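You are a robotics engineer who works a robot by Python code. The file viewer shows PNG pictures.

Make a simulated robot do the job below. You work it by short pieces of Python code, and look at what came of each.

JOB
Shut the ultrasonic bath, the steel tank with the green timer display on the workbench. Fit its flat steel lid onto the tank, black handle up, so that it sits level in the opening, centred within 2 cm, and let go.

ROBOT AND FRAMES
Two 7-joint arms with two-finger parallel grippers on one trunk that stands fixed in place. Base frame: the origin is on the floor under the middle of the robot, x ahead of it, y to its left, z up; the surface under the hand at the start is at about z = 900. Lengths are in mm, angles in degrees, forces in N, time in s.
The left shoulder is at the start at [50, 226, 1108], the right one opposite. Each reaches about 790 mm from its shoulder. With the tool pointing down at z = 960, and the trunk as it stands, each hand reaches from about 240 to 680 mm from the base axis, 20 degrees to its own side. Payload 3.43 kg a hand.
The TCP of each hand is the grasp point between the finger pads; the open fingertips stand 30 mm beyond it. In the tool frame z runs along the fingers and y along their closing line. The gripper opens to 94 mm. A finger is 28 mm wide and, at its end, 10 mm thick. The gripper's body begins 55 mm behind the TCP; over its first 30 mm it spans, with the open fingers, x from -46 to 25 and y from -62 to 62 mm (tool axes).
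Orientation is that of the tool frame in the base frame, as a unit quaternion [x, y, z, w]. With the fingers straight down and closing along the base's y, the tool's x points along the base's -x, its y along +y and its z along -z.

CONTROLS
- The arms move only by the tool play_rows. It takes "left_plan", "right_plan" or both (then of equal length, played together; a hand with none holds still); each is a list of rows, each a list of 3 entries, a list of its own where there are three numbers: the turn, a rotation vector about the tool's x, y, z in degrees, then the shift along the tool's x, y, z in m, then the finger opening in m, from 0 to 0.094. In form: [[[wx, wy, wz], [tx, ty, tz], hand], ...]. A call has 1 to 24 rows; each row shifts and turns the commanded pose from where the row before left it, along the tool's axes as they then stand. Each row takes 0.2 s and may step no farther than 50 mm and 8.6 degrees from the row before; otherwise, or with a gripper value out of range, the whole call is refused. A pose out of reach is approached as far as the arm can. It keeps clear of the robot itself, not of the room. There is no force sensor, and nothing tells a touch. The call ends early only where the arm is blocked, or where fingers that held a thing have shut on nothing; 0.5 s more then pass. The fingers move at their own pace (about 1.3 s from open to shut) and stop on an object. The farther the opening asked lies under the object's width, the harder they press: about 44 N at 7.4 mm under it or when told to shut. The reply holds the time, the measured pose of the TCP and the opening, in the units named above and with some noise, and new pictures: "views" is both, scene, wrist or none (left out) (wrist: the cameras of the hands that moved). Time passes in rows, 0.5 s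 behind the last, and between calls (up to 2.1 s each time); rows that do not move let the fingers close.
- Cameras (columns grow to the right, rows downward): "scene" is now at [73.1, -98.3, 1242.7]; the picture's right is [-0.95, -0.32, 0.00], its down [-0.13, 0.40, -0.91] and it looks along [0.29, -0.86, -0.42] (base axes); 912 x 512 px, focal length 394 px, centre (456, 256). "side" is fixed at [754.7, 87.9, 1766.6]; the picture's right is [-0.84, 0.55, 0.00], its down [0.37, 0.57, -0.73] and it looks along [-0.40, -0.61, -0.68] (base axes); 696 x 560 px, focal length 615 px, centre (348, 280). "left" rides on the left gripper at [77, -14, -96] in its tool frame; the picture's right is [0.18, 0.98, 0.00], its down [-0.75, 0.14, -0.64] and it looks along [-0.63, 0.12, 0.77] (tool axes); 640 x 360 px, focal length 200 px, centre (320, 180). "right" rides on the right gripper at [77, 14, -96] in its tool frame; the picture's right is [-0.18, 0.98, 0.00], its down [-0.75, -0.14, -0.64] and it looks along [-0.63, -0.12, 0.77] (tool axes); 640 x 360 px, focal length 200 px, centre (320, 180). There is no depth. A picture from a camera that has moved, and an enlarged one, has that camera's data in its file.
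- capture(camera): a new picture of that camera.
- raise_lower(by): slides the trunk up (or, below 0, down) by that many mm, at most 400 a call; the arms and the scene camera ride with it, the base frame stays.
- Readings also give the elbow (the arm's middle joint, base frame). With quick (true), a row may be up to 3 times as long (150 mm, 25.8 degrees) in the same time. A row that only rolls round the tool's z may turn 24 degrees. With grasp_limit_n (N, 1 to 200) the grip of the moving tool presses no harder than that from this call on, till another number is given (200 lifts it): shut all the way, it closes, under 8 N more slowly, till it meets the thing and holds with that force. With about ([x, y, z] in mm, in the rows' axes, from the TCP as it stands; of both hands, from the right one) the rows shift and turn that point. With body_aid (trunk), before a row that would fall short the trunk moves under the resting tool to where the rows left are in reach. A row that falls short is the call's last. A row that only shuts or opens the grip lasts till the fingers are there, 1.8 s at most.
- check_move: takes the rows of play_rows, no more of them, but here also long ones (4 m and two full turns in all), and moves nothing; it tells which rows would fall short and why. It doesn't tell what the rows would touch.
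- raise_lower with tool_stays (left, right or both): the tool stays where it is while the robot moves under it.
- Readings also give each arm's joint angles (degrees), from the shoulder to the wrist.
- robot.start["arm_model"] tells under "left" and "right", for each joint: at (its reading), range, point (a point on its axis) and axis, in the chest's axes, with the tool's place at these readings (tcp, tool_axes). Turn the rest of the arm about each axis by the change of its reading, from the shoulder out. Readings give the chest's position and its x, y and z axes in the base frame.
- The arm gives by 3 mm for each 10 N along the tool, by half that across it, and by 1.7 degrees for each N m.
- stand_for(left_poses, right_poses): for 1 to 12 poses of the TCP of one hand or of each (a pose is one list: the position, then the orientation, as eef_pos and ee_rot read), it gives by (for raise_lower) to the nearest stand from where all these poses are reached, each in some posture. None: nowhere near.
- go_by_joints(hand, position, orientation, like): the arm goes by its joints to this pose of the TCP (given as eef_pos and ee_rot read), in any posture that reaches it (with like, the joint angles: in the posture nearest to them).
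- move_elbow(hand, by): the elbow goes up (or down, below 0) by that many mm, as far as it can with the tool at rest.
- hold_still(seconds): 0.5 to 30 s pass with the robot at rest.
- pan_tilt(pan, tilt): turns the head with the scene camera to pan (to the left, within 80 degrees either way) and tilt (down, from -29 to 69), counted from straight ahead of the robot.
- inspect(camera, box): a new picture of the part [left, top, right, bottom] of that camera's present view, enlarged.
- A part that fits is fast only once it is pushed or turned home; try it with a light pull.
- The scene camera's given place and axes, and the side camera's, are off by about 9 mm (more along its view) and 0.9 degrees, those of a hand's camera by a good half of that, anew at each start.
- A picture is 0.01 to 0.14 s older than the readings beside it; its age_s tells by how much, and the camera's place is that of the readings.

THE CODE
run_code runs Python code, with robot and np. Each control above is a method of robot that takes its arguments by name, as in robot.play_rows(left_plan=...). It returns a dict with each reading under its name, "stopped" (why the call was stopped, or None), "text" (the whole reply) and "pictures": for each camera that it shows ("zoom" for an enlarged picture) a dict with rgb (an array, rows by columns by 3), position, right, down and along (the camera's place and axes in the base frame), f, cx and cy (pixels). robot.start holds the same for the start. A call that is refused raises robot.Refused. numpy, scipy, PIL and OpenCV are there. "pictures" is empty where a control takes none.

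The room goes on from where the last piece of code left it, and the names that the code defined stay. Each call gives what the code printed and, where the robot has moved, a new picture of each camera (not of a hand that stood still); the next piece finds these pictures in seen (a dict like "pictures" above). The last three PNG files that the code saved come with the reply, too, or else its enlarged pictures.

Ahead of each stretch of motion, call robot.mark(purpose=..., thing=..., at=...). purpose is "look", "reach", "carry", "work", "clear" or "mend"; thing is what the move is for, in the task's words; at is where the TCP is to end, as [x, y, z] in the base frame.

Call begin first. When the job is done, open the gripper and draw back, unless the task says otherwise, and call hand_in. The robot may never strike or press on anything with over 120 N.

Request:
begin()

```text
The code runs in /workdir/runs/start0.
time: 0.0
left_eef_pos: [345.4, -31.5, 1237.0]
left_ee_rot: [-0.002, 1.0, 0.0, 0.0]
left_grip_width: 94.2
left_joint angles: [127.0, 3.7, -74.9, 72.7, -56.7, 114.4, -98.4]
left_elbow: [288.0, 223.7, 1293.8]
right_eef_pos: [332.2, -467.1, 1337.4]
right_ee_rot: [-0.001, 1.0, -0.002, 0.001]
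right_grip_width: 94.2
right_joint angles: [157.7, 3.8, 116.1, 49.6, 20.3, 115.2, 126.6]
right_elbow: [171.0, -263.7, 1383.2]
trunk travel left (down, up): [-136.0, 131.0]
chest position: [-0.2, 1.0, 1106.9]
chest axes: [[1.0, 0.0, 0.0], [0.0, 1.0, 0.0], [0.0, 0.0, 1.0]]
head pan, tilt: [-71.4, 24.9]
at 0 s; pictures: scene, right, left, side
```

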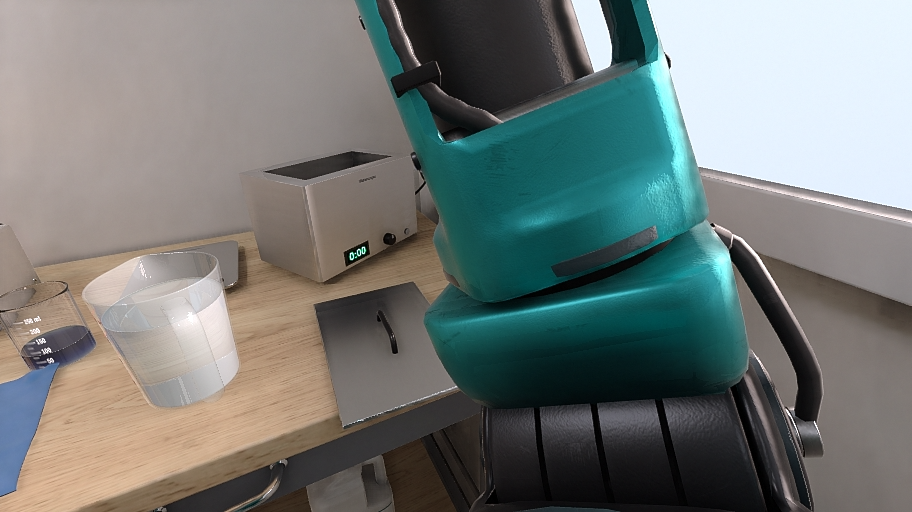

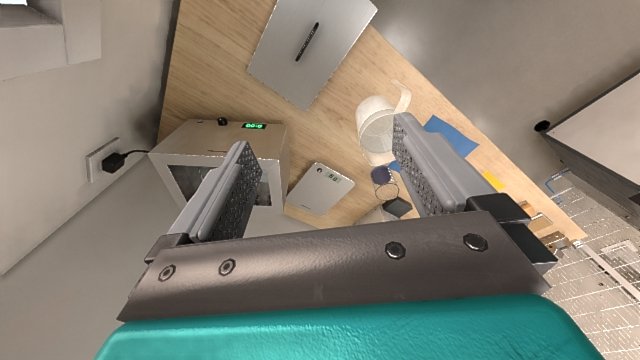

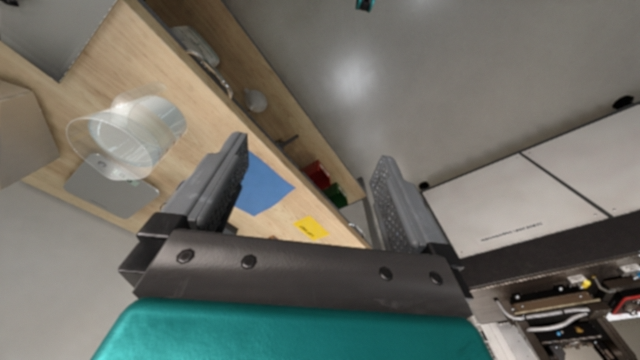

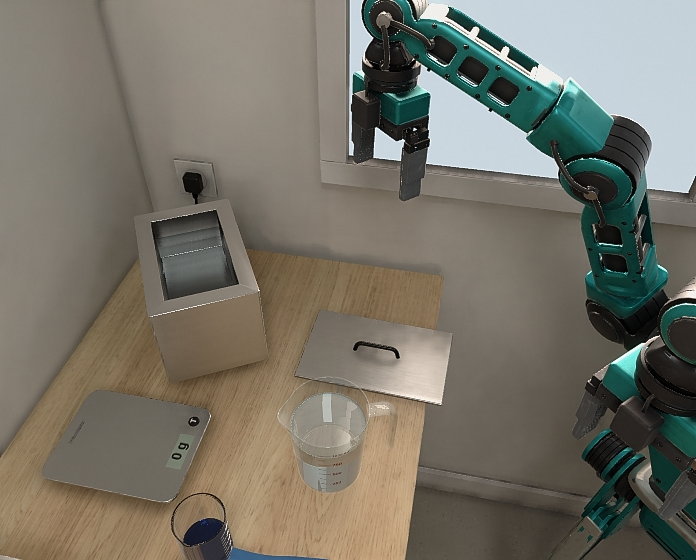

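```python
import json
print(robot.start.keys())
print(robot.start['text'])
for k,p in robot.start['pictures'].items():
    print(k,{a:(b if a!='rgb' else b.shape) for a,b in p.items()})
print(robot.start['arm_model'])
from PIL import Image
Z={}
def zoom(cam,box,name):
    r=robot.inspect(camera=cam,box=box)
    p=r['pictures']['zoom']; Z[name]=p
    Image.fromarray(p['rgb']).save(name+'.png')
    print(name,{a:(b if a!='rgb' else b.shape) for a,b in p.items()})
zoom('side',[110,180,310,390],'s_tank')
zoom('side',[280,290,470,420],'s_lid')
zoom('scene',[230,130,440,300],'c_tank')
```

```text
dict_keys(['stopped', 'text', 'time', 'left_eef_pos', 'left_ee_rot', 'left_grip_width', 'left_joint angles', 'left_elbow', 'right_eef_pos', 'right_ee_rot', 'right_grip_width', 'right_joint angles', 'right_elbow', 'trunk travel left (down, up)', 'chest position', 'chest axes', 'head pan, tilt', 'pictures', 'arm_model'])
time: 0.0
left_eef_pos: [345.4, -31.5, 1237.0]
left_ee_rot: [-0.002, 1.0, 0.0, 0.0]
left_grip_width: 94.2
left_joint angles: [127.0, 3.7, -74.9, 72.7, -56.7, 114.4, -98.4]
left_elbow: [288.0, 223.7, 1293.8]
right_eef_pos: [332.2, -467.1, 1337.4]
right_ee_rot: [-0.001, 1.0, -0.002, 0.001]
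right_grip_width: 94.2
right_joint angles: [157.7, 3.8, 116.1, 49.6, 20.3, 115.2, 126.6]
right_elbow: [171.0, -263.7, 1383.2]
trunk travel left (down, up): [-136.0, 131.0]
chest position: [-0.2, 1.0, 1106.9]
chest axes: [[1.0, 0.0, 0.0], [0.0, 1.0, 0.0], [0.0, 0.0, 1.0]]
head pan, tilt: [-71.4, 24.9]
scene {'position': array([  73.1,  -98.3, 1242.7]), 'right': array([-0.9478, -0.319 ,  0.    ]), 'down': array([-0.1345,  0.3995, -0.9068]), 'along': array([ 0.2893, -0.8595, -0.4215]), 'f': 394.2, 'cx': 456.0, 'cy': 256.0, 'age_s': 0.036, 'rgb': (512, 912, 3)}
right {'position': array([ 256.2, -452. , 1433. ]), 'right': array([ 0.1834,  0.983 , -0.0032]), 'down': array([ 0.7525, -0.1383,  0.6439]), 'along': array([ 0.6325, -0.1205, -0.7651]), 'f': 199.8, 'cx': 320.0, 'cy': 180.0, 'age_s': 0.027, 'rgb': (360, 640, 3)}
left {'position': array([ 267.8,  -46.4, 1333.5]), 'right': array([-0.186 ,  0.9825, -0.0011]), 'down': array([0.7542, 0.1435, 0.6408]), 'along': array([ 0.6298,  0.1184, -0.7677]), 'f': 199.8, 'cx': 320.0, 'cy': 180.0, 'age_s': 0.039, 'rgb': (360, 640, 3)}
side {'position': array([ 754.7,   87.9, 1766.6]), 'right': array([-0.8362,  0.5484,  0.    ]), 'down': array([ 0.3729,  0.5686, -0.7332]), 'along': array([-0.4021, -0.6131, -0.68  ]), 'f': 614.9, 'cx': 348.0, 'cy': 280.0, 'age_s': 0.022, 'rgb': (560, 696, 3)}
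{'left': {'at': [126.98, 3.71, -74.87, 72.73, -56.69, 114.35, -98.4], 'range': [[-66.0, 170.0], [-23.0, 147.0], [-147.0, 147.0], [2.0, 144.0], [-164.0, 164.0], [-115.0, 115.0], [-172.0, 172.0]], 'point': [[50.0, 161.2, 0.0], [50.0, 225.6, 0.0], [122.7, 231.5, 54.7], [290.0, 226.0, 187.3], [318.5, 148.2, 236.2], [345.4, -31.8, 318.8], [345.4, -31.9, 263.8]], 'axis': [[0.0, -1.0, 0.0], [-0.6016, 0.0, 0.7988], [-0.7972, -0.0647, -0.6003], [0.5942, -0.2604, -0.761], [-0.1343, 0.9007, -0.4132], [0.9891, 0.1475, 0.0001], [-0.0002, 0.0009, 1.0]], 'slides': [False, False, False, False, False, False, False], 'tcp': [345.4, -32.0, 128.8], 'tool_axes': [[-1.0, -0.0014, -0.0002], [-0.0014, 1.0, -0.0009], [0.0002, -0.0009, -1.0]]}, 'right': {'at': [157.65, 3.78, 116.14, 49.62, 20.35, 115.16, 126.58], 'range': [[-66.0, 170.0], [-23.0, 147.0], [-147.0, 147.0], [2.0, 144.0], [-164.0, 164.0], [-115.0, 115.0], [-172.0, 172.0]], 'point': [[50.0, -161.2, 0.0], [50.0, -225.6, 0.0], [84.6, -231.6, 84.1], [173.0, -263.6, 275.9], [224.5, -321.2, 333.2], [332.3, -466.1, 418.9], [332.4, -466.3, 363.9]], 'axis': [[0.0, -1.0, 0.0], [0.9249, 0.0, -0.3802], [0.3794, -0.0659, 0.9229], [0.8413, 0.4396, -0.3145], [0.5391, -0.725, 0.4286], [0.8026, 0.5965, -0.0003], [0.002, -0.0033, -1.0]], 'slides': [False, False, False, False, False, False, False], 'tcp': [332.6, -466.7, 228.9], 'tool_axes': [[-1.0, -0.0007, -0.002], [-0.0007, 1.0, -0.0033], [0.002, -0.0033, -1.0]]}}
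s_tank {'position': array([ 754.7,   87.9, 1766.6]), 'right': array([-0.8362,  0.5484,  0.    ]), 'down': array([ 0.3729,  0.5686, -0.7332]), 'along': array([-0.4021, -0.6131, -0.68  ]), 'f': 1639.8, 'cx': 716.0, 'cy': 266.7, 'age_s': 0.022, 'rgb': (560, 696, 3)}
s_lid {'position': array([ 754.7,   87.9, 1766.6]), 'right': array([-0.8362,  0.5484,  0.    ]), 'down': array([ 0.3729,  0.5686, -0.7332]), 'along': array([-0.4021, -0.6131, -0.68  ]), 'f': 2252.6, 'cx': 249.1, 'cy': 5.3, 'age_s': 0.022, 'rgb': (560, 696, 3)}
c_tank {'position': array([  73.1,  -98.3, 1242.7]), 'right': array([-0.9478, -0.319 ,  0.    ]), 'down': array([-0.1345,  0.3995, -0.9068]), 'along': array([ 0.2893, -0.8595, -0.4215]), 'f': 1187.2, 'cx': 820.4, 'cy': 379.5, 'age_s': 0.036, 'rgb': (512, 912, 3)}
at 0 s; pictures: s_tank.png, s_lid.png, c_tank.png
```

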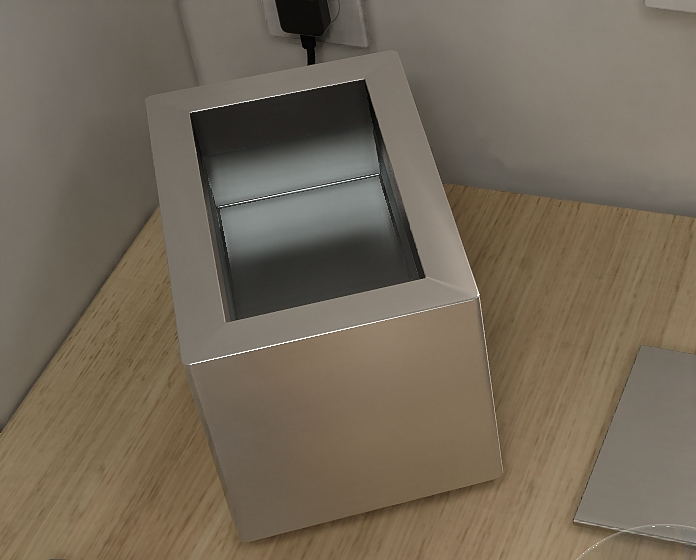

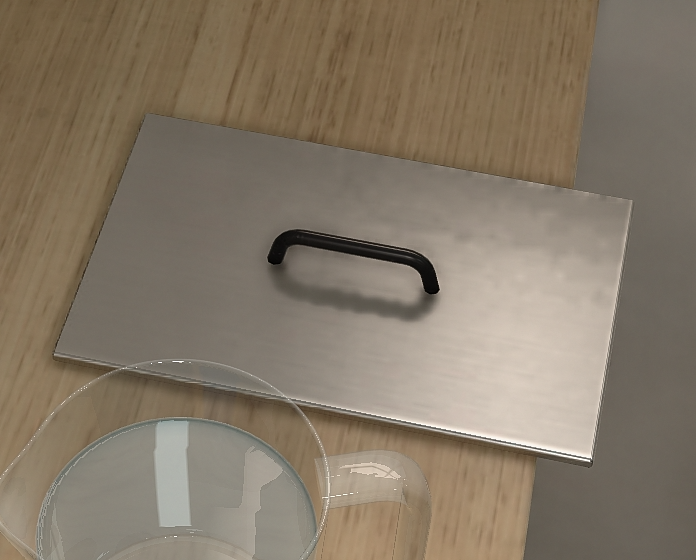

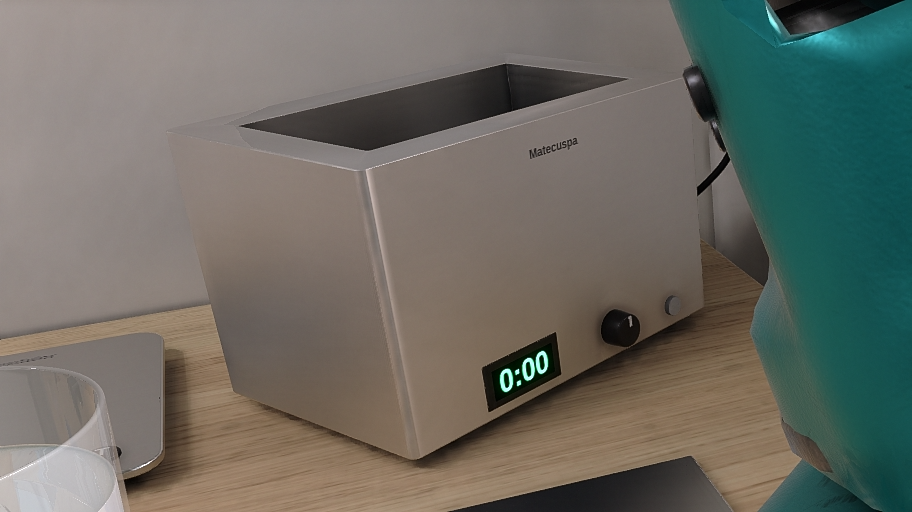

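```python
zoom('scene',[290,265,490,440],'c_lid')
zoom('right',[225,0,405,120],'r_lid')
zoom('right',[135,100,315,225],'r_tank')
```

```text
c_lid {'position': array([  73.1,  -98.3, 1242.7]), 'right': array([-0.9478, -0.319 ,  0.    ]), 'down': array([-0.1345,  0.3995, -0.9068]), 'along': array([ 0.2893, -0.8595, -0.4215]), 'f': 1153.3, 'cx': 649.1, 'cy': -26.3, 'age_s': 0.036, 'rgb': (512, 912, 3)}
r_lid {'position': array([ 256.2, -452. , 1433. ]), 'right': array([ 0.1834,  0.983 , -0.0032]), 'down': array([ 0.7525, -0.1383,  0.6439]), 'along': array([ 0.6325, -0.1205, -0.7651]), 'f': 599.4, 'cx': 335.0, 'cy': 540.0, 'age_s': 0.027, 'rgb': (360, 640, 3)}
r_tank {'position': array([ 256.2, -452. , 1433. ]), 'right': array([ 0.1834,  0.983 , -0.0032]), 'down': array([ 0.7525, -0.1383,  0.6439]), 'along': array([ 0.6325, -0.1205, -0.7651]), 'f': 575.4, 'cx': 593.6, 'cy': 230.4, 'age_s': 0.027, 'rgb': (360, 640, 3)}
at 0 s; pictures: c_lid.png, r_lid.png, r_tank.png
```

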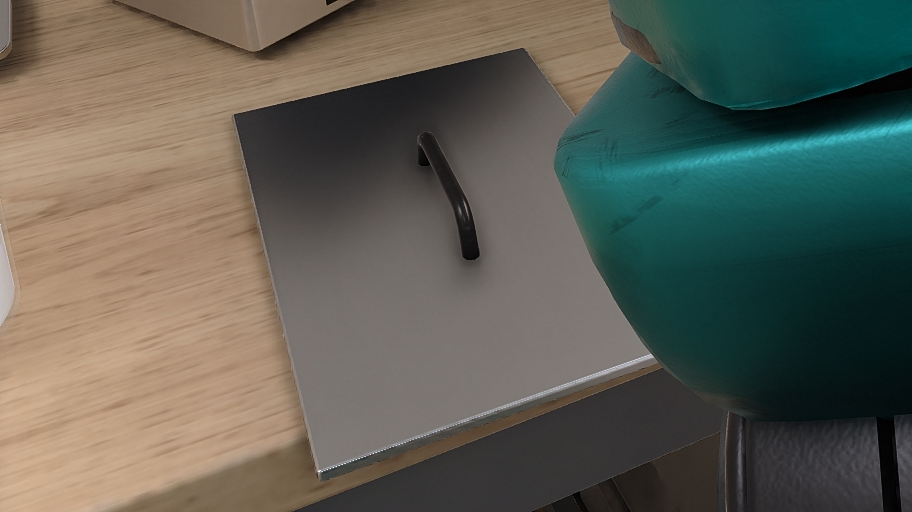

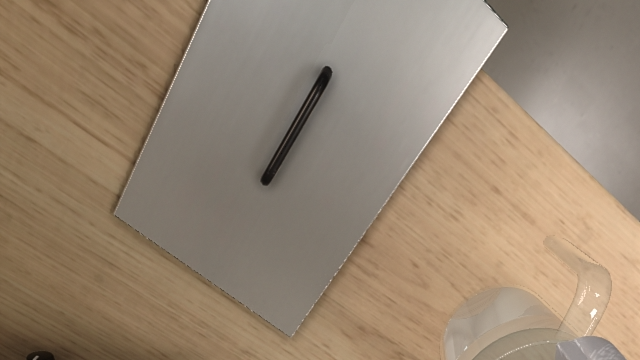

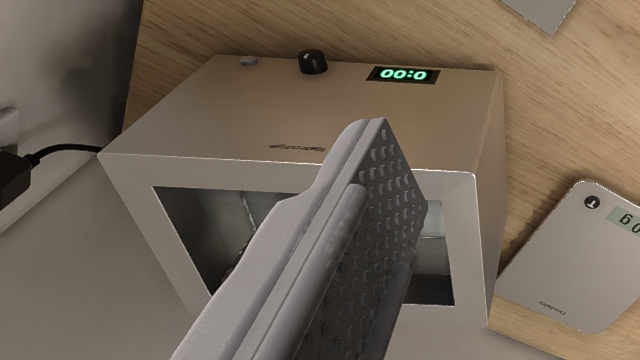

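```python
def ray(p,uv):
    d=p['along']+p['right']*(uv[0]-p['cx'])/p['f']+p['down']*(uv[1]-p['cy'])/p['f']
    return np.array(p['position'],float),d/np.linalg.norm(d)
def proj(p,X):
    v=np.array(X,float)-p['position']; z=v@p['along']
    return np.array([p['cx']+p['f']*(v@p['right'])/z,p['cy']+p['f']*(v@p['down'])/z])
def tri(obs):
    A=np.zeros((3,3));b=np.zeros(3);R=[]
    for n,uv in obs:
        o,d=ray(Z[n],uv);M=np.eye(3)-np.outer(d,d);A+=M;b+=M@o;R.append((o,M))
    X=np.linalg.solve(A,b)
    return X,[round(float(np.linalg.norm(M@(X-o))),1) for o,M in R]
def onz(p,uv,z):
    o,d=ray(p,uv);return o+d*(z-o[2])/d[2]
OBS={
'L_TL':[('s_lid',(146,114)),('c_lid',(524,48)),('r_lid',(114,213))],
'L_BL':[('s_lid',(54,352)),('c_lid',(234,115)),('r_lid',(292,337))],
'L_BR':[('s_lid',(592,459)),('c_lid',(319,472)),('r_lid',(507,28))],
'H_far':[('s_lid',(274,260)),('c_lid',(424,162))],
'H_near':[('s_lid',(432,289)),('c_lid',(471,255))],
'I1':[('s_tank',(425,278)),('c_tank',(366,150)),('r_tank',(441,200))],
'I2':[('s_tank',(227,321)),('c_tank',(238,125)),('r_tank',(454,305))],
'I3':[('s_tank',(190,112)),('c_tank',(507,63))],
'I4':[('s_tank',(365,79)),('c_tank',(630,78)),('r_tank',(152,186))],
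'O1':[('s_tank',(479,295)),('c_tank',(368,170)),('r_tank',(475,173))],
'O2':[('s_tank',(187,364)),('c_tank',(167,130)),('r_tank',(487,326))],
'O3':[('s_tank',(146,97)),('c_tank',(506,53))],
'O4':[('s_tank',(396,50)),('r_tank',(98,154))],
'B1':[('s_tank',(502,477)),('c_tank',(416,460)),('r_tank',(500,70))],
'B2':[('s_tank',(241,543)),('c_tank',(234,392))],
}
np.set_printoptions(precision=1,suppress=True)
P={}
for k,o in OBS.items():
    P[k],e=tri(o);print(k,P[k],e)
for a,b in [('L_TL','L_BL'),('L_BL','L_BR'),('H_far','H_near'),('I1','I2'),('I2','I3'),('I3','I4'),('I4','I1'),('O1','O2'),('O2','O3'),('O3','O4'),('O4','O1')]:
    d=P[b]-P[a];print(a,b,np.linalg.norm(d).round(1),np.degrees(np.arctan2(d[1],d[0])).round(1))
```

```text
L_TL [ 334.8 -645.3  909.8] [5.1, 4.1, 6.4]
L_BL [ 456.  -531.8  907.7] [3.9, 2.6, 5.3]
L_BR [ 278.3 -342.4  907.4] [4.5, 1.8, 5.6]
H_far [ 338.2 -524.9  908.4] [2.0, 2.0]
H_near [ 282.9 -467.1  907.6] [2.0, 2.0]
I1 [ 501.6 -616.9 1082.9] [2.4, 4.2, 5.6]
I2 [ 616.6 -648.1 1081.7] [1.8, 3.5, 4.7]
I3 [ 565.7 -851.2 1087.8] [1.7, 1.7]
I4 [ 447.9 -821.5 1087. ] [3.5, 4.8, 6.3]
O1 [ 480.3 -585.7 1082.2] [2.9, 2.7, 4.0]
O2 [ 649.1 -627.4 1081.3] [1.5, 2.9, 4.0]
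O3 [ 585.4 -881.9 1089. ] [1.5, 1.5]
O4 [ 413.9 -851.6 1076.8] [0.7, 0.7]
B1 [ 479.8 -587.6  912. ] [4.1, 4.1, 6.5]
B2 [ 651.3 -631.4  912.7] [0.6, 0.6]
L_TL L_BL 166.0 43.1
L_BL L_BR 259.7 133.2
H_far H_near 80.0 133.7
I1 I2 119.1 -15.2
I2 I3 209.5 -104.1
I3 I4 121.4 165.9
I4 I1 211.5 75.3
O1 O2 173.8 -13.9
O2 O3 262.5 -104.0
O3 O4 174.6 170.0
O4 O1 274.2 76.0
at 0 s; pictures: none, as the robot has not moved
```

```python
from scipy.optimize import least_squares
from scipy.spatial.transform import Rotation as Rot
def rect(c,yaw,a,b,z):
    u=np.array([np.cos(np.radians(yaw)),np.sin(np.radians(yaw)),0]);v=np.array([-u[1],u[0],0])
    return np.array([c[0],c[1],z])+a*u+b*v
def model(x):
    lx,ly,lyaw,la,lb,lz,hh, tx,ty,tyaw,ia,ib,oa,ob,tz,bz=x[:16]
    M={}
    L=lambda a,b:rect((lx,ly),lyaw,a,b,lz)
    M['L_TL']=L(-la,lb);M['L_BL']=L(-la,-lb);M['L_BR']=L(la,-lb);M['L_TR']=L(la,lb)
    M['H_far']=L(-hh,0);M['H_near']=L(hh,0)
    T=lambda a,b,z=tz:rect((tx,ty),tyaw,a,b,z)
    M['I1']=T(ia,ib);M['I2']=T(ia,-ib);M['I3']=T(-ia,-ib);M['I4']=T(-ia,ib)
    M['O1']=T(oa,ob);M['O2']=T(oa,-ob);M['O3']=T(-oa,-ob);M['O4']=T(-oa,ob)
    M['B1']=T(oa,ob,bz);M['B2']=T(oa,-ob,bz)
    return M
OBS['L_TR']=[('s_lid',(633,200))]
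def adj(p,d):
    q=dict(p);B=np.array([p['right'],p['down'],p['along']]).T
    q['position']=p['position']+B@d[:3]
    B2=B@Rot.from_rotvec(np.radians(d[3:6])).as_matrix()
    q['right'],q['down'],q['along']=B2.T
    return q
CI={'s':16,'c':22,'r':28}
def res(x):
    M=model(x);r=[]
    for k,o in OBS.items():
        for n,uv in o:
            p=adj(Z[n],x[CI[n[0]]:CI[n[0]]+6])
            r+=list((proj(p,M[k])-uv)/(2.5 if k[0] in 'OBH' else 1.2))
    for c,s in (('s',1),('c',1),('r',.6)):
        d=x[CI[c]:CI[c]+6]
        r+=list(d/(s*np.array([5,5,8,.55,.55,.55])))
    return np.array(r)
x0=np.r_[308,-495,133.3,130,83,908,40,533,-734,75.7,105,60,133,87,1084,912,np.zeros(18)]
sol=least_squares(res,x0);X=sol.x
cov=np.linalg.inv(sol.jac.T@sol.jac)
print(X[:16],'\n',np.sqrt(np.diag(cov))[:16]);print(X[16:].reshape(3,6).round(2));print(sol.cost,np.abs(sol.fun).max())
def cam(n): return adj(Z[n],X[CI[n[0]]:CI[n[0]]+6])
def tri2(obs):
    A=np.zeros((3,3));b=np.zeros(3);R=[]
    for n,uv in obs:
        o,d=ray(cam(n),uv);M=np.eye(3)-np.outer(d,d);A+=M;b+=M@o;R.append((o,M))
    Y=np.linalg.solve(A,b)
    return Y,[round(float(np.linalg.norm(M@(Y-o))),1) for o,M in R]
for h in (15,20,25,30):
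    Q=rect(X[:2],X[2],0,0,X[5]+h)
    print(h,[proj(cam(n),Q) for n in ('s_lid','c_lid','r_lid')])
zoom('side',[345,330,410,372],'s_h')
zoom('scene',[360,298,415,362],'c_h')
zoom('scene',[325,370,475,450],'c_e')
```

```text
[ 306.4 -488.5  133.   129.5   82.6  907.9   39.9  529.5 -731.1   75.5
  106.2   58.8  132.    86.7 1082.1  912.6] 
 [3.2 3.6 0.2 1.1 0.8 5.2 0.8 4.2 4.9 0.3 1.  0.6 1.3 0.9 4.  5.3]
[[ 0.9 -2.  -0.6 -0.2  0.3 -0.1]
 [ 3.5  0.3 -0.6 -0.8 -0.3  0.9]
 [ 0.8  0.9  3.7 -0.2  0.2  0.2]]
18.51837511560798 2.7274264858159993
15 [array([354.1, 254.1]), array([444.2, 180.8]), array([293.9, 130.8])]
20 [array([354.5, 247.4]), array([443.2, 172. ]), array([293.5, 131.7])]
25 [array([354.9, 240.7]), array([442.2, 163.1]), array([293.2, 132.6])]
30 [array([355.2, 233.9]), array([441.2, 154.1]), array([292.8, 133.6])]
s_h {'position': array([ 754.7,   87.9, 1766.6]), 'right': array([-0.8,  0.5,  0. ]), 'down': array([ 0.4,  0.6, -0.7]), 'along': array([-0.4, -0.6, -0.7]), 'f': 6584.4, 'cx': 32.1, 'cy': -480.2, 'age_s': 0.022, 'rgb': (560, 696, 3)}
c_h {'position': array([  73.1,  -98.3, 1242.7]), 'right': array([-0.9, -0.3,  0. ]), 'down': array([-0.1,  0.4, -0.9]), 'along': array([ 0.3, -0.9, -0.4]), 'f': 3153.5, 'cx': 1004.0, 'cy': -336.0, 'age_s': 0.036, 'rgb': (512, 912, 3)}
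c_e {'position': array([  73.1,  -98.3, 1242.7]), 'right': array([-0.9, -0.3,  0. ]), 'down': array([-0.1,  0.4, -0.9]), 'along': array([ 0.3, -0.9, -0.4]), 'f': 2396.7, 'cx': 796.5, 'cy': -680.3, 'age_s': 0.036, 'rgb': (512, 912, 3)}
at 0 s; pictures: s_h.png, c_h.png, c_e.png
```

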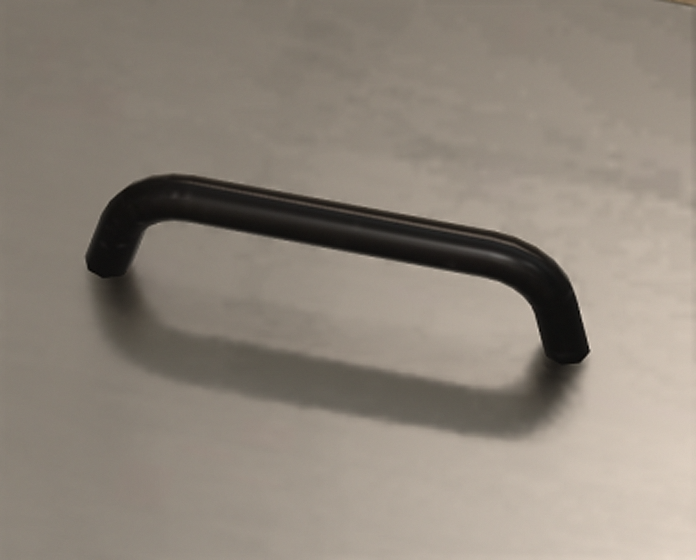

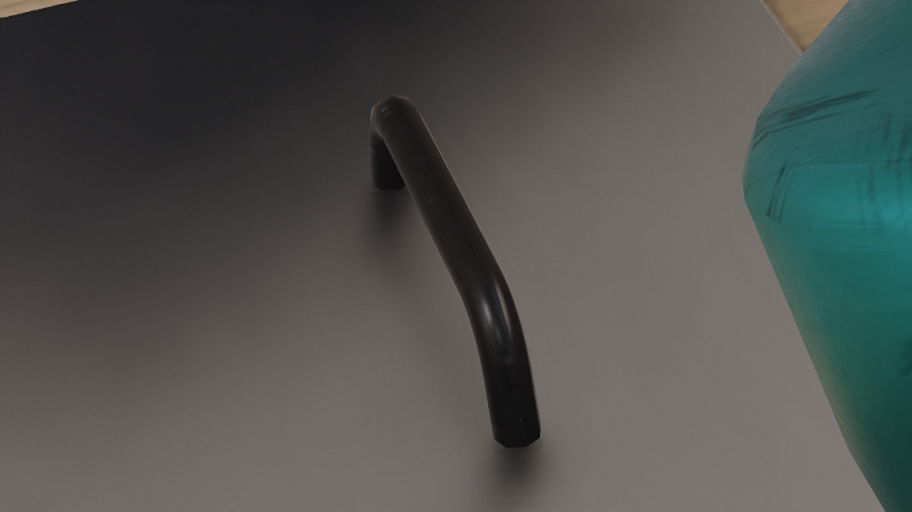

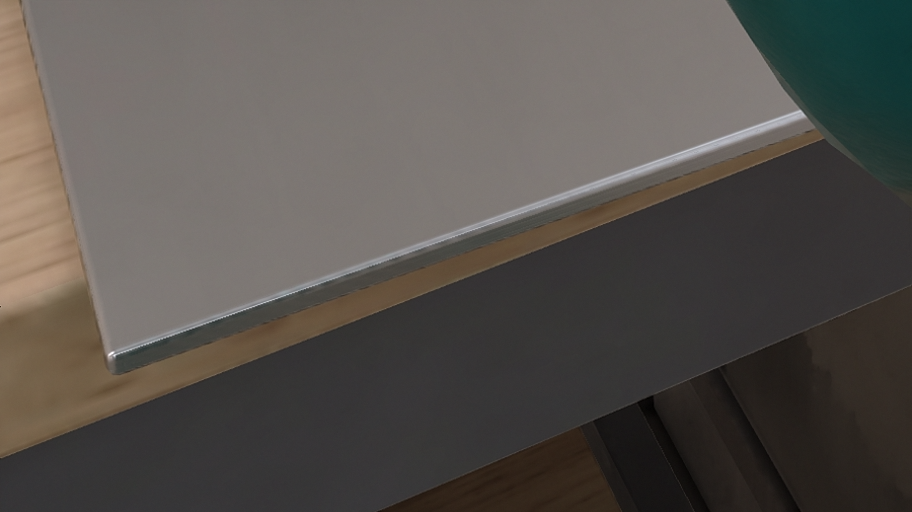

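```python
np.set_printoptions(precision=2,suppress=True)
for k,n in (('side','s_0'),('scene','c_0'),('right','r_0')): Z[n]=robot.start['pictures'][k]
s=cam('s_0')
for nm,uv,z in [('tab far right',(247,250),900),('tab near right',(443,275),900),('tab front',(407,556),900),('tab back',(137,263),900),('tab back2',(0,455),900),('jug base',(328,470),900)]:
    print(nm,onz(s,uv,z))
print('jug spout',tri2([('s_0',(279,417)),('c_0',(139,256))]))
A,_=tri2([('s_h',(109,262)),('c_h',(390,180))]);B,_=tri2([('s_h',(566,348)),('c_h',(517,433))])
print(A,B)
for h in (18,20,22,24,26):
    Q=(A+B)/2+[0,0,h]
    print(h,[proj(cam(n),Q) for n in ('s_h','c_h')])
def zoom(cam_,box,name):
    r=robot.inspect(camera=cam_,box=box)
    p=r['pictures']['zoom']; Z[name]=p
    Image.fromarray(p['rgb']).save(name+'.png')
zoom('side',[330,90,450,210],'s_g')
zoom('right',[150,120,290,250],'r_f1')
zoom('right',[370,100,510,230],'r_f2')
```

```text
tab far right [ 368.91 -887.47  900.  ]
tab near right [  62.39 -591.19  900.  ]
tab front [ 479.75 -169.6   900.  ]
tab back [ 584.09 -976.62  900.  ]
tab back2 [ 921.63 -649.09  900.  ]
jug base [ 501.8  -342.46  900.  ]
jug spout (array([ 558.32, -375.51, 1047.87]), [0.4, 0.4])
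[ 333.68 -516.97  908.63] [ 279.47 -459.38  908.43]
18 [array([340.03, 234.58]), array([439.58, 213.46])]
20 [array([340.47, 226.74]), array([438.47, 203.77])]
22 [array([340.91, 218.89]), array([437.37, 194.05])]
24 [array([341.35, 211.01]), array([436.26, 184.3 ])]
26 [array([341.79, 203.12]), array([435.14, 174.51])]
at 0 s; pictures: s_g.png, r_f1.png, r_f2.png
```

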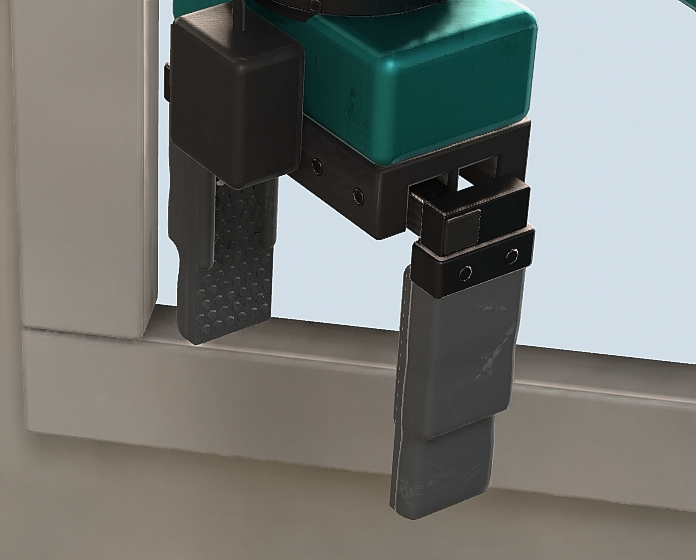

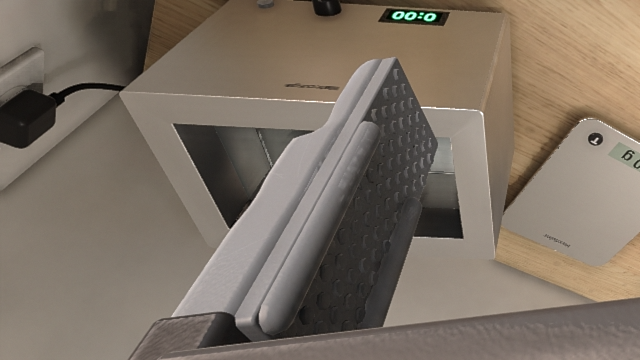

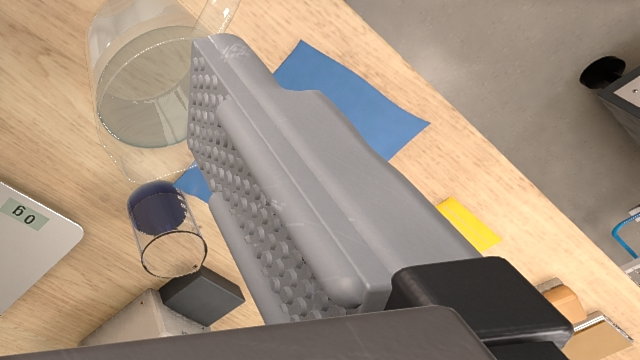

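```python
st=robot.start
p0=np.array(st['right_eef_pos']);R0=Rot.from_quat(st['right_ee_rot']).as_matrix()
for y in (-47,47):
    for x in (14,-14):
        Q=p0+R0@np.array([x,y,30])
        print(x,y,proj(cam('s_g'),Q),proj(Z['r_f1' if y<0 else 'r_f2'],Q),proj(cam('r_f1' if y<0 else 'r_f2'),Q))
for n,uv,y in [('r_f1',(396,57),-47),('r_f1',(437,141),-47),('r_f2',(192,40),47),('r_f2',(188,143),47),('s_g',(196,345),-47),('s_g',(270,315),-47),('s_g',(390,505),47)]:
    for c in (Z[n],cam(n)):
        o,d=ray(c,uv);o=R0.T@(o-p0);d=R0.T@d
        print(n,uv,o+d*(y-o[1])/d[1])
AM=st['arm_model']['right']
def fk(q,chest=np.array(st['chest position'])):
    R=np.eye(3);t=np.zeros(3);pts=[]
    for i in range(7):
        a=np.array(AM['axis'][i]);a/=np.linalg.norm(a);p=np.array(AM['point'][i])
        pts.append(R@p+t+chest)
        Ri=Rot.from_rotvec(a*np.radians(q[i]-AM['at'][i])).as_matrix()
        t=t+R@(p-Ri@p);R=R@Ri
    return R@np.array(AM['tcp'])+t+chest,R@np.array(AM['tool_axes']).T,np.array(pts)
print(fk(AM['at']))
```

```text
14 -47 [250.35 320.69] [405.52  67.81] [394.1   60.41]
-14 -47 [172.49 348.43] [444.48 151.4 ] [435.5  146.71]
14 47 [443.55 473.78] [168.36  58.51] [167.1   47.31]
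-14 47 [362.87 505.74] [166.23 155.99] [165.02 148.33]
r_f1 (396, 57) [ 18.43 -47.    27.77]
r_f1 (396, 57) [ 13.99 -47.    31.75]
r_f1 (437, 141) [ -8.99 -47.    28.52]
r_f1 (437, 141) [-13.77 -47.    32.37]
r_f2 (192, 40) [25.84 47.   12.15]
r_f2 (192, 40) [23.31 47.   11.62]
r_f2 (188, 143) [ 1.96 47.   11.34]
r_f2 (188, 143) [-0.07 47.   10.78]
s_g (196, 345) [-11.97 -47.    28.98]
s_g (196, 345) [ -5.57 -47.    31.75]
s_g (270, 315) [ 14.63 -47.    27.74]
s_g (270, 315) [ 21.22 -47.    30.49]
s_g (390, 505) [-10.95  47.    30.73]
s_g (390, 505) [-4.38 47.   33.51]
(array([ 332.4, -465.7, 1335.8]), array([[-1., -0.,  0.],
       [-0.,  1., -0.],
       [-0., -0., -1.]]), array([[  49.8, -160.2, 1106.9],
       [  49.8, -224.6, 1106.9],
       [  84.4, -230.6, 1191. ],
       [ 172.8, -262.6, 1382.8],
       [ 224.3, -320.2, 1440.1],
       [ 332.1, -465.1, 1525.8],
       [ 332.2, -465.3, 1470.8]]))
at 0 s; pictures: none, as the robot has not moved
```

```python
def toolR(yaw,p,r):
    # yaw: outward direction of the handle bar
    a=np.array([np.cos(np.radians(yaw)),np.sin(np.radians(yaw)),0]);c=np.array([-a[1],a[0],0]);k=np.array([0,0,1.])
    p,r=np.radians([p,r])
    z=np.sin(p)*a+np.cos(p)*(np.sin(r)*c-np.cos(r)*k)
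    y=np.cross(z,a);y/=np.linalg.norm(y);x=np.cross(y,z)
    return np.array([x,y,z]).T
def pose(Bp,R,off=21): return list(map(float,np.r_[Bp-off*R[:,2],Rot.from_matrix(R).as_quat()]))
B0=np.array([X[0],X[1],X[5]+21.5]);B1=np.array([X[7],X[8],X[14]+5+21.5])
for p,r in [(15,25),(15,30),(20,22),(20,25),(20,28),(20,32),(25,20),(25,23),(25,26),(30,18),(30,21),(30,24)]:
    Ra=toolR(X[2]-180,p,r);Rb=toolR(X[9]-180,p,r)
    w=B1-211*Rb[:,2]
    o=robot.stand_for(right_poses=[pose(B1,Rb),pose(B1+[0,0,40],Rb)])
    o2=robot.stand_for(right_poses=[pose(B0,Ra)])
    print(p,r,np.linalg.norm(w-[50,-225,1237]).round(0),o['text'].replace('\n',' '),'|',o2['text'].replace('\n',' '))
```

```text
15 25 598.0 by: None | by: 0.0
15 30 584.0 by: None | by: 0.0
20 22 599.0 by: None | by: 0.0
20 25 590.0 by: None | by: 0.0
20 28 582.0 by: None | by: 0.0
20 32 571.0 by: None | by: 0.0
25 20 598.0 by: None | by: 0.0
25 23 590.0 by: None | by: 0.0
25 26 581.0 by: None | by: 0.0
30 18 598.0 by: None | by: 0.0
30 21 590.0 by: None | by: 0.0
30 24 582.0 by: None | by: 0.0
at 0 s; pictures: scene, side
```

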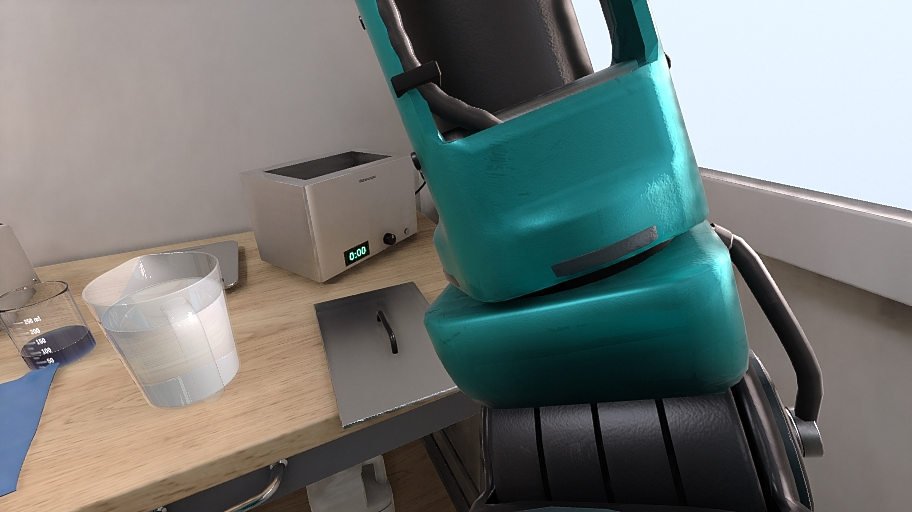

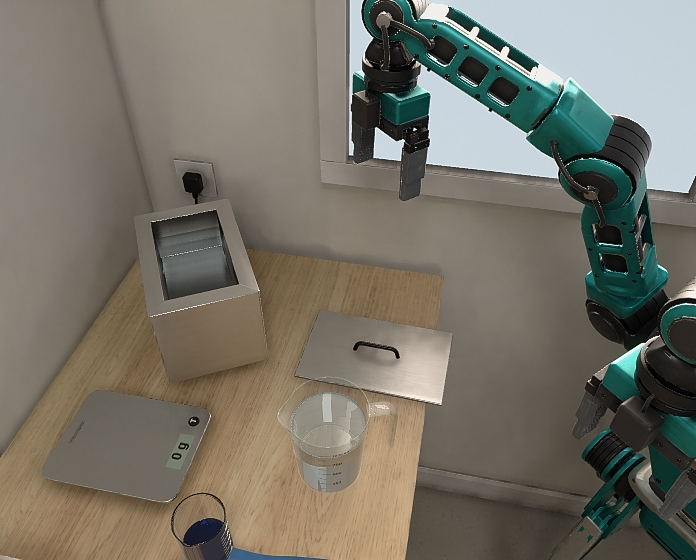

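```python
print(B1,toolR(X[9]-180,20,28))
for p in (0,10,20,30,40,50,60):
    out=[]
    for r in (25,30,35,40,45,55):
        Rb=toolR(X[9]-180,p,r)
        w=B1-211*Rb[:,2]
        o=robot.stand_for(right_poses=[pose(B1,Rb)])
        out.append((r,int(np.linalg.norm((w-[50,-225,1237])[:2])),o.get('by')))
    print(p,out)
```

```text
[ 529.48 -731.13 1108.58] [[-0.39 -0.85  0.34]
 [-0.87  0.22 -0.44]
 [ 0.3  -0.47 -0.83]]
0 [(25, 623, None), (30, 610, None), (35, 598, None), (40, 586, None), (45, 576, None), (55, 558, 100.0)]
10 [(25, 603, None), (30, 590, None), (35, 577, None), (40, 565, 100.0), (45, 555, 100.0), (55, 536, 100.0)]
20 [(25, 588, None), (30, 574, None), (35, 562, 100.0), (40, 550, 100.0), (45, 540, 100.0), (55, 521, 100.0)]
30 [(25, 577, None), (30, 565, 100.0), (35, 553, 100.0), (40, 542, 100.0), (45, 532, 100.0), (55, 514, 100.0)]
40 [(25, 572, None), (30, 561, 100.0), (35, 550, 100.0), (40, 540, 100.0), (45, 531, 100.0), (55, 514, 100.0)]
50 [(25, 572, None), (30, 562, 100.0), (35, 553, 100.0), (40, 545, 100.0), (45, 537, 100.0), (55, 523, 100.0)]
60 [(25, 577, None), (30, 569, None), (35, 562, 100.0), (40, 555, 100.0), (45, 549, 0.0), (55, 538, 0.0)]
at 0 s; pictures: scene, side
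```

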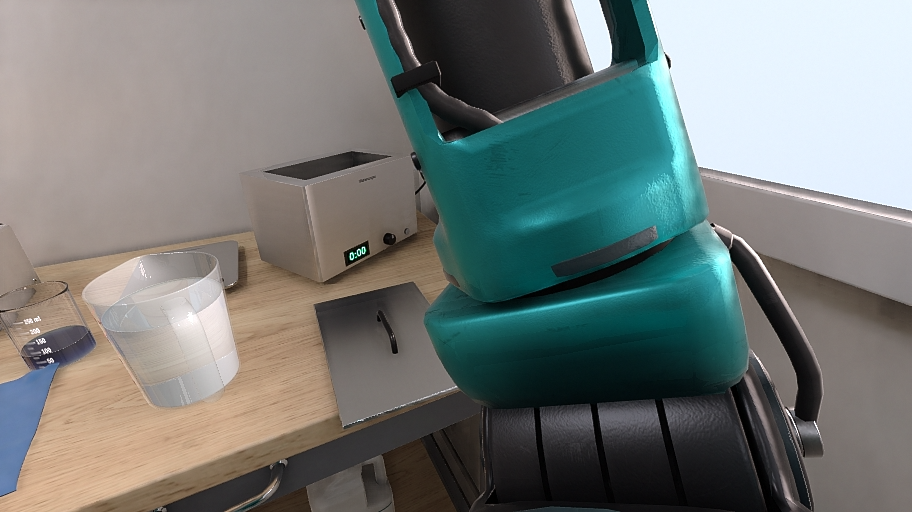

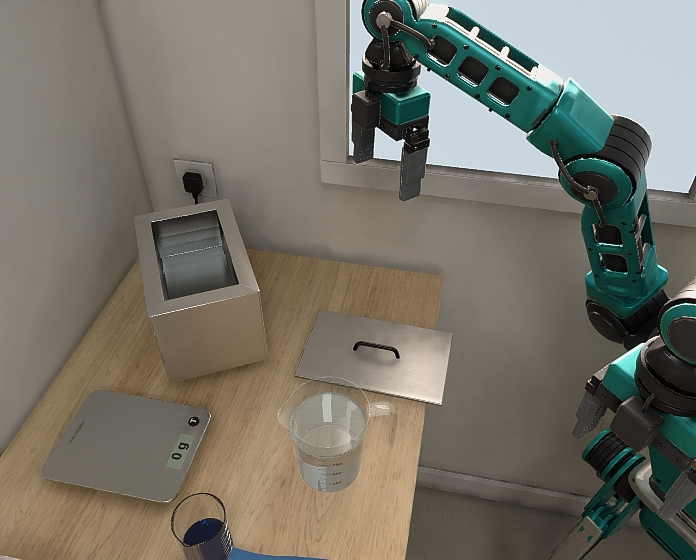

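```python
def rows_from(p,R,poses):
    rows=[]
    for (q,Q,g) in poses:
        w=np.degrees(Rot.from_matrix(R.T@Q).as_rotvec());t=R.T@(q-p)/1000
        rows.append([[float(v) for v in w],[float(v) for v in t],float(g)/1000])
        p,R=q,Q
    return rows
for p,r in [(20,22),(20,25),(20,28),(25,28),(28,30)]:
    Ra=toolR(X[2]-180,p,r);Rb=toolR(X[9]-180,p,r)
    Ta=B0-21*Ra[:,2];Tb=B1-21*Rb[:,2]-[0,0,125]
    rows=rows_from(p0,R0,[(Ta-60*Ra[:,2],Ra,30),(Ta,Ra,30),(Ta+[0,0,90],Ra,30),(Tb+[0,0,40],Rb,30),(Tb,Rb,30)])
    o=robot.check_move(right_plan=rows)
    print(p,r,o['text'])
```

```text
20 22 right hand would fall short: row 4 (row 4: the arm is stretched; short by 5.0 mm and 1.0 degrees; another posture of the arm reaches the last pose; with body_aid the robot looks for a place from which the rows are in reach)
20 25 every row is in reach
20 28 every row is in reach
25 28 every row is in reach
28 30 right hand would fall short: row 1 (row 1: the arm would meet the robot's body; short by 235.0 mm and 85.0 degrees; another posture of the arm reaches the last pose; with body_aid the robot looks for a place from which the rows are in reach)
at 0 s; pictures: scene, side
```

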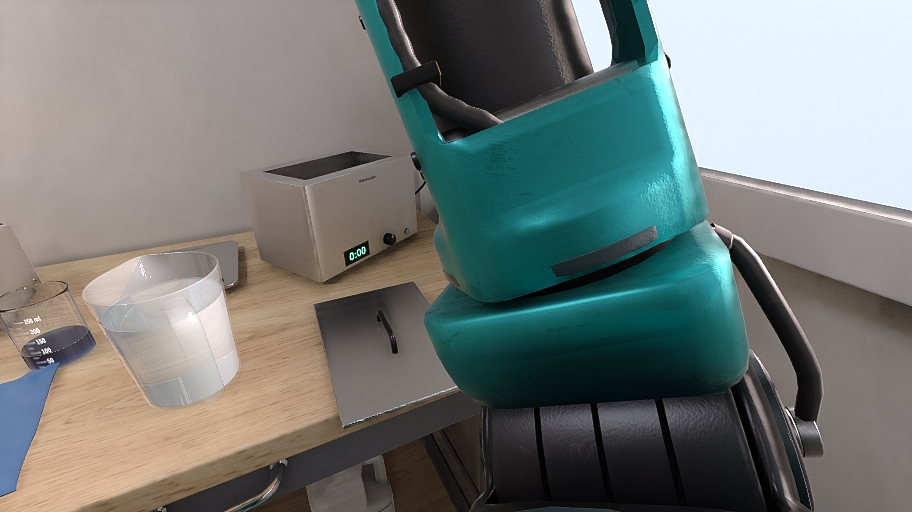

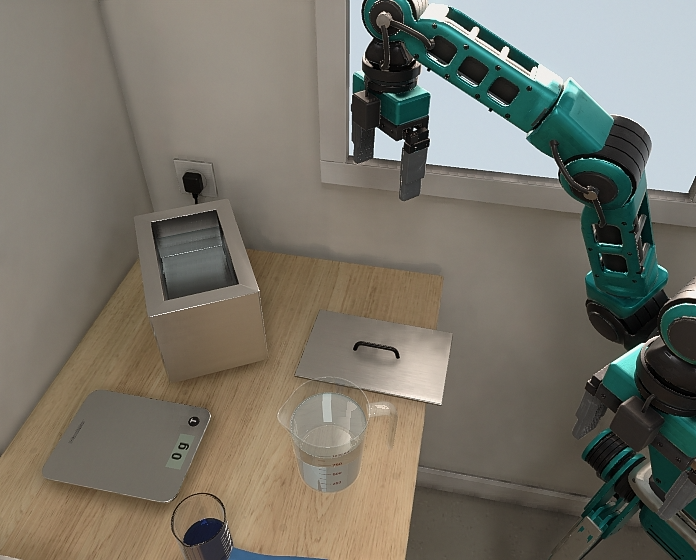

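```python
from scipy.spatial.transform import Slerp
PP,RR=22,27
Ra=toolR(X[2]-180,PP,RR);Rb=toolR(X[9]-180,PP,RR)
Ta=B0-21*Ra[:,2];Tb=B1-21*Rb[:,2]
def prof(n,e=0.25):
    t=(np.arange(n)+.5)/n;v=np.minimum(1,np.minimum(t,1-t)/e);v=np.sin(v*np.pi/2);return np.cumsum(v)/v.sum()
def bez(pts,s):
    pts=[np.array(p,float) for p in pts]
    ts=np.linspace(0,1,400);Q=[np.tile(p,(400,1)) for p in pts]
    while len(Q)>1: Q=[(1-ts)[:,None]*a+ts[:,None]*b for a,b in zip(Q[:-1],Q[1:])]
    Q=Q[0];L=np.r_[0,np.cumsum(np.linalg.norm(np.diff(Q,axis=0),axis=1))]
    return np.array([np.interp(np.array(s)*L[-1],L,Q[:,i]) for i in range(3)]).T
def path(pts,Rs,Re,g0,g1,n,e=.25):
    s=np.clip(prof(n,e),0,1);Q=bez(pts,s);S=Slerp([0,1],Rot.from_matrix([Rs,Re]))(s).as_matrix()
    return [(Q[i],S[i],g0+(g1-g0)*s[i]) for i in range(n)]
def ik(q,p,R,chest=np.array(st['chest position'])):
    q=np.array(q,float)
    for it in range(30):
        a,A,_=fk(q,chest);e=np.r_[p-a,200*Rot.from_matrix(R@A.T).as_rotvec()]
        if np.linalg.norm(e)<.1:break
        J=np.zeros((6,7))
        for i in range(7):
            q2=q.copy();q2[i]+=.01;b,Bm,_=fk(q2,chest);J[:,i]=np.r_[b-a,200*Rot.from_matrix(Bm@A.T).as_rotvec()]/.01
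        dq=J.T@np.linalg.solve(J@J.T+.01*np.eye(6),e);q+=dq*min(1,4/np.abs(dq).max())
        q=np.clip(q,*np.array(AM['range']).T)
    return q
wall=lambda p:0.695*p[0]+0.719*p[1]+382
pre=Ta-50*Ra[:,2]
pl=path([p0,p0+[25,-45,-130],pre-80*Ra[:,2]+[40,-20,0],pre],R0,Ra,94,26,24)
q=st['right_joint angles']
for (p,R,g) in pl:
    q=ik(q,p,R);pts=fk(q)[2];print(p.round(0),q.round(0),pts[3].round(0),round(wall(pts[3])),round(wall(pts[5])))
rows=rows_from(p0,R0,pl)
print(max(np.linalg.norm(r[0]) for r in rows),max(np.linalg.norm(r[1]) for r in rows))
print(robot.check_move(right_plan=rows)['text'])
```

```text
[ 333. -468. 1335.] [158.   4. 116.  50.  20. 115. 126.] [ 173. -263. 1383.] 313 277
[ 334. -470. 1329.] [158.   3. 117.  52.  20. 112. 123.] [ 171. -259. 1384.] 314 277
[ 335. -473. 1318.] [159.   2. 118.  57.  19. 108. 119.] [ 168. -253. 1386.] 317 277
[ 336. -478. 1304.] [160.   1. 119.  62.  18. 103. 113.] [ 163. -245. 1389.] 319 275
[ 336. -482. 1287.] [161.  -1. 120.  68.  17.  97. 107.] [ 156. -238. 1392.] 320 273
[ 336. -486. 1269.] [163.  -2. 121.  74.  16.  90. 101.] [ 148. -232. 1395.] 318 269
[ 334. -490. 1251.] [165.  -2. 123.  80.  15.  84.  95.] [ 139. -228. 1398.] 314 264
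[ 331. -493. 1233.] [167.  -3. 125.  85.  14.  77.  88.] [ 128. -227. 1401.] 308 258
[ 328. -496. 1215.] [170.  -2. 126.  91.  13.  71.  82.] [ 117. -228. 1404.] 300 251
[ 324. -498. 1197.] [170.  -3. 125.  96.  16.  66.  73.] [ 114. -224. 1405.] 300 243
[ 319. -500. 1180.] [170.  -4. 124. 101.  19.  61.  63.] [ 114. -220. 1405.] 302 234
[ 314. -502. 1162.] [170.  -4. 122. 105.  23.  56.  52.] [ 113. -219. 1405.] 303 225
[ 308. -503. 1144.] [170.  -4. 121. 109.  27.  52.  41.] [ 113. -220. 1405.] 302 216
[ 303. -503. 1126.] [170.  -3. 120. 113.  32.  48.  29.] [ 112. -224. 1405.] 299 206
[ 297. -504. 1109.] [170.  -2. 118. 117.  37.  45.  16.] [ 112. -230. 1405.] 295 195
[ 291. -503. 1091.] [170.  -1. 117. 120.  42.  43.   3.] [ 112. -238. 1405.] 288 185
[ 285. -503. 1074.] [170.   1. 116. 122.  47.  41. -11.] [ 111. -250. 1404.] 280 175
[ 279. -501. 1056.] [170.   4. 115. 125.  52.  40. -24.] [ 111. -263. 1403.] 270 165
[ 274. -500. 1039.] [170.   7. 114. 127.  57.  39. -38.] [ 110. -279. 1400.] 258 156
[ 270. -497. 1022.] [170.  10. 113. 128.  61.  39. -50.] [ 109. -295. 1397.] 246 149
[ 267. -495. 1008.] [170.  13. 113. 129.  63.  39. -60.] [ 108. -310. 1393.] 235 143
[ 266. -492.  997.] [170.  15. 113. 129.  65.  38. -67.] [ 108. -321. 1390.] 226 140
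[ 266. -490.  990.] [170.  16. 113. 129.  67.  38. -71.] [ 107. -329. 1387.] 220 139
[ 266. -489.  988.] [170.  17. 113. 130.  67.  38. -73.] [ 107. -331. 1386.] 218 139
6.6075915354433725 0.018527457749691712
every row is in reach
at 0 s; pictures: scene, side
```

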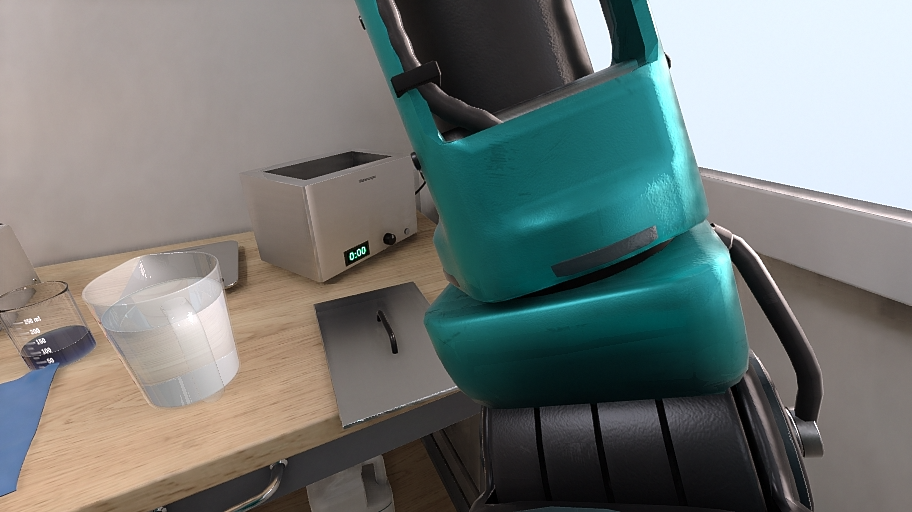

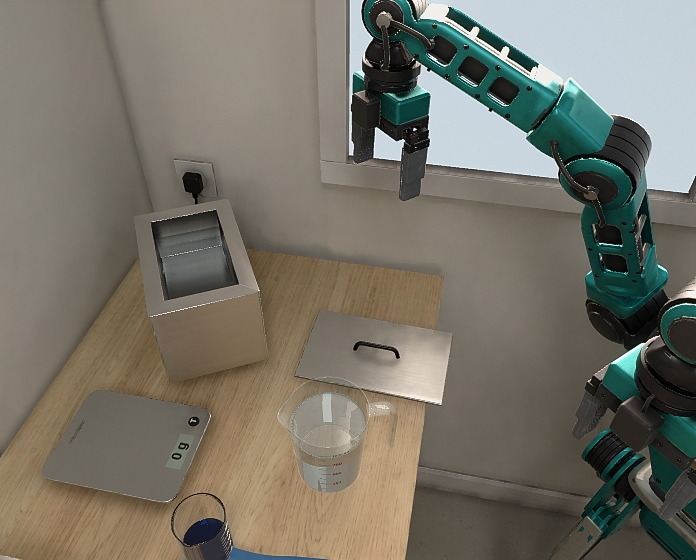

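```python
for nm,o in [('frame',[('s_0',(321,182)),('r_0',(101,58))]),('socket',[('s_0',(211,163)),('r_0',(86,155))])]:
    Y,e=tri2(o);print(nm,Y,e,wall(Y))
robot.mark(purpose='reach',thing='black handle of the steel lid',at=[float(v) for v in Ta])
o1=robot.play_rows(right_plan=rows[:16],views='wrist')
print(o1['text'],wall(o1['right_elbow']))
if o1['stopped'] is None and wall(o1['right_elbow'])>200 and np.linalg.norm(np.array(o1['right_eef_pos'])-pl[15][0])<5:
    o2=robot.play_rows(right_plan=rows[16:])
    print(o2['text'],wall(o2['right_elbow']))
print(pre,Rot.from_matrix(Ra).as_quat())
```

```text
frame [ 252.54 -759.71 1106.85] [0.8, 0.8] 11.282520045243416
socket [ 391.44 -958.09 1089.3 ] [1.4, 1.4] -34.81556030017981
time: 3.7
left_eef_pos: [345.5, -31.4, 1237.0]
left_ee_rot: [-0.002, 1.0, -0.001, 0.0]
left_grip_width: 94.2
left_joint angles: [127.0, 3.7, -74.8, 72.6, -56.7, 114.4, -98.5]
left_elbow: [292.2, 226.6, 1295.9]
right_eef_pos: [291.7, -503.1, 1091.0]
right_ee_rot: [-0.677, 0.698, -0.206, 0.109]
right_grip_width: 46.4
right_joint angles: [158.5, -5.8, 108.8, 120.1, 56.7, 52.8, -8.6]
right_elbow: [168.7, -214.8, 1387.6]
right joints allow a turn about the tool's z of: [190.0, -170.0]
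trunk travel left (down, up): [-136.0, 131.0]
chest position: [0.9, -0.4, 1106.9]
chest axes: [[1.0, 0.0, 0.0], [0.0, 1.0, 0.0], [0.0, 0.0, 1.0]]
head pan, tilt: [-71.4, 24.9] 344.8053
time: 5.7
left_eef_pos: [345.5, -31.6, 1236.9]
left_ee_rot: [-0.002, 1.0, 0.0, 0.0]
left_grip_width: 94.2
left_joint angles: [126.9, 3.7, -74.9, 72.8, -56.7, 114.3, -98.4]
left_elbow: [289.8, 226.4, 1298.3]
right_eef_pos: [268.1, -489.2, 987.9]
right_ee_rot: [0.857, -0.423, 0.26, -0.136]
right_grip_width: 26.6
right_joint angles: [150.3, 10.1, 107.7, 129.7, 81.8, 57.6, -80.3]
right_elbow: [200.3, -295.5, 1360.6]
right joints allow a turn about the tool's z of: [250.0, -100.0]
trunk travel left (down, up): [-136.0, 131.0]
chest position: [-0.7, -0.7, 1109.1]
chest axes: [[1.0, 0.0, -0.0001], [0.0, 1.0, 0.0001], [0.0001, -0.0001, 1.0]]
head pan, tilt: [-71.4, 24.9] 308.744
[ 266.36 -489.43  988.01] [ 0.86 -0.42  0.26 -0.14]
at 6 s; pictures: scene, right, side
```

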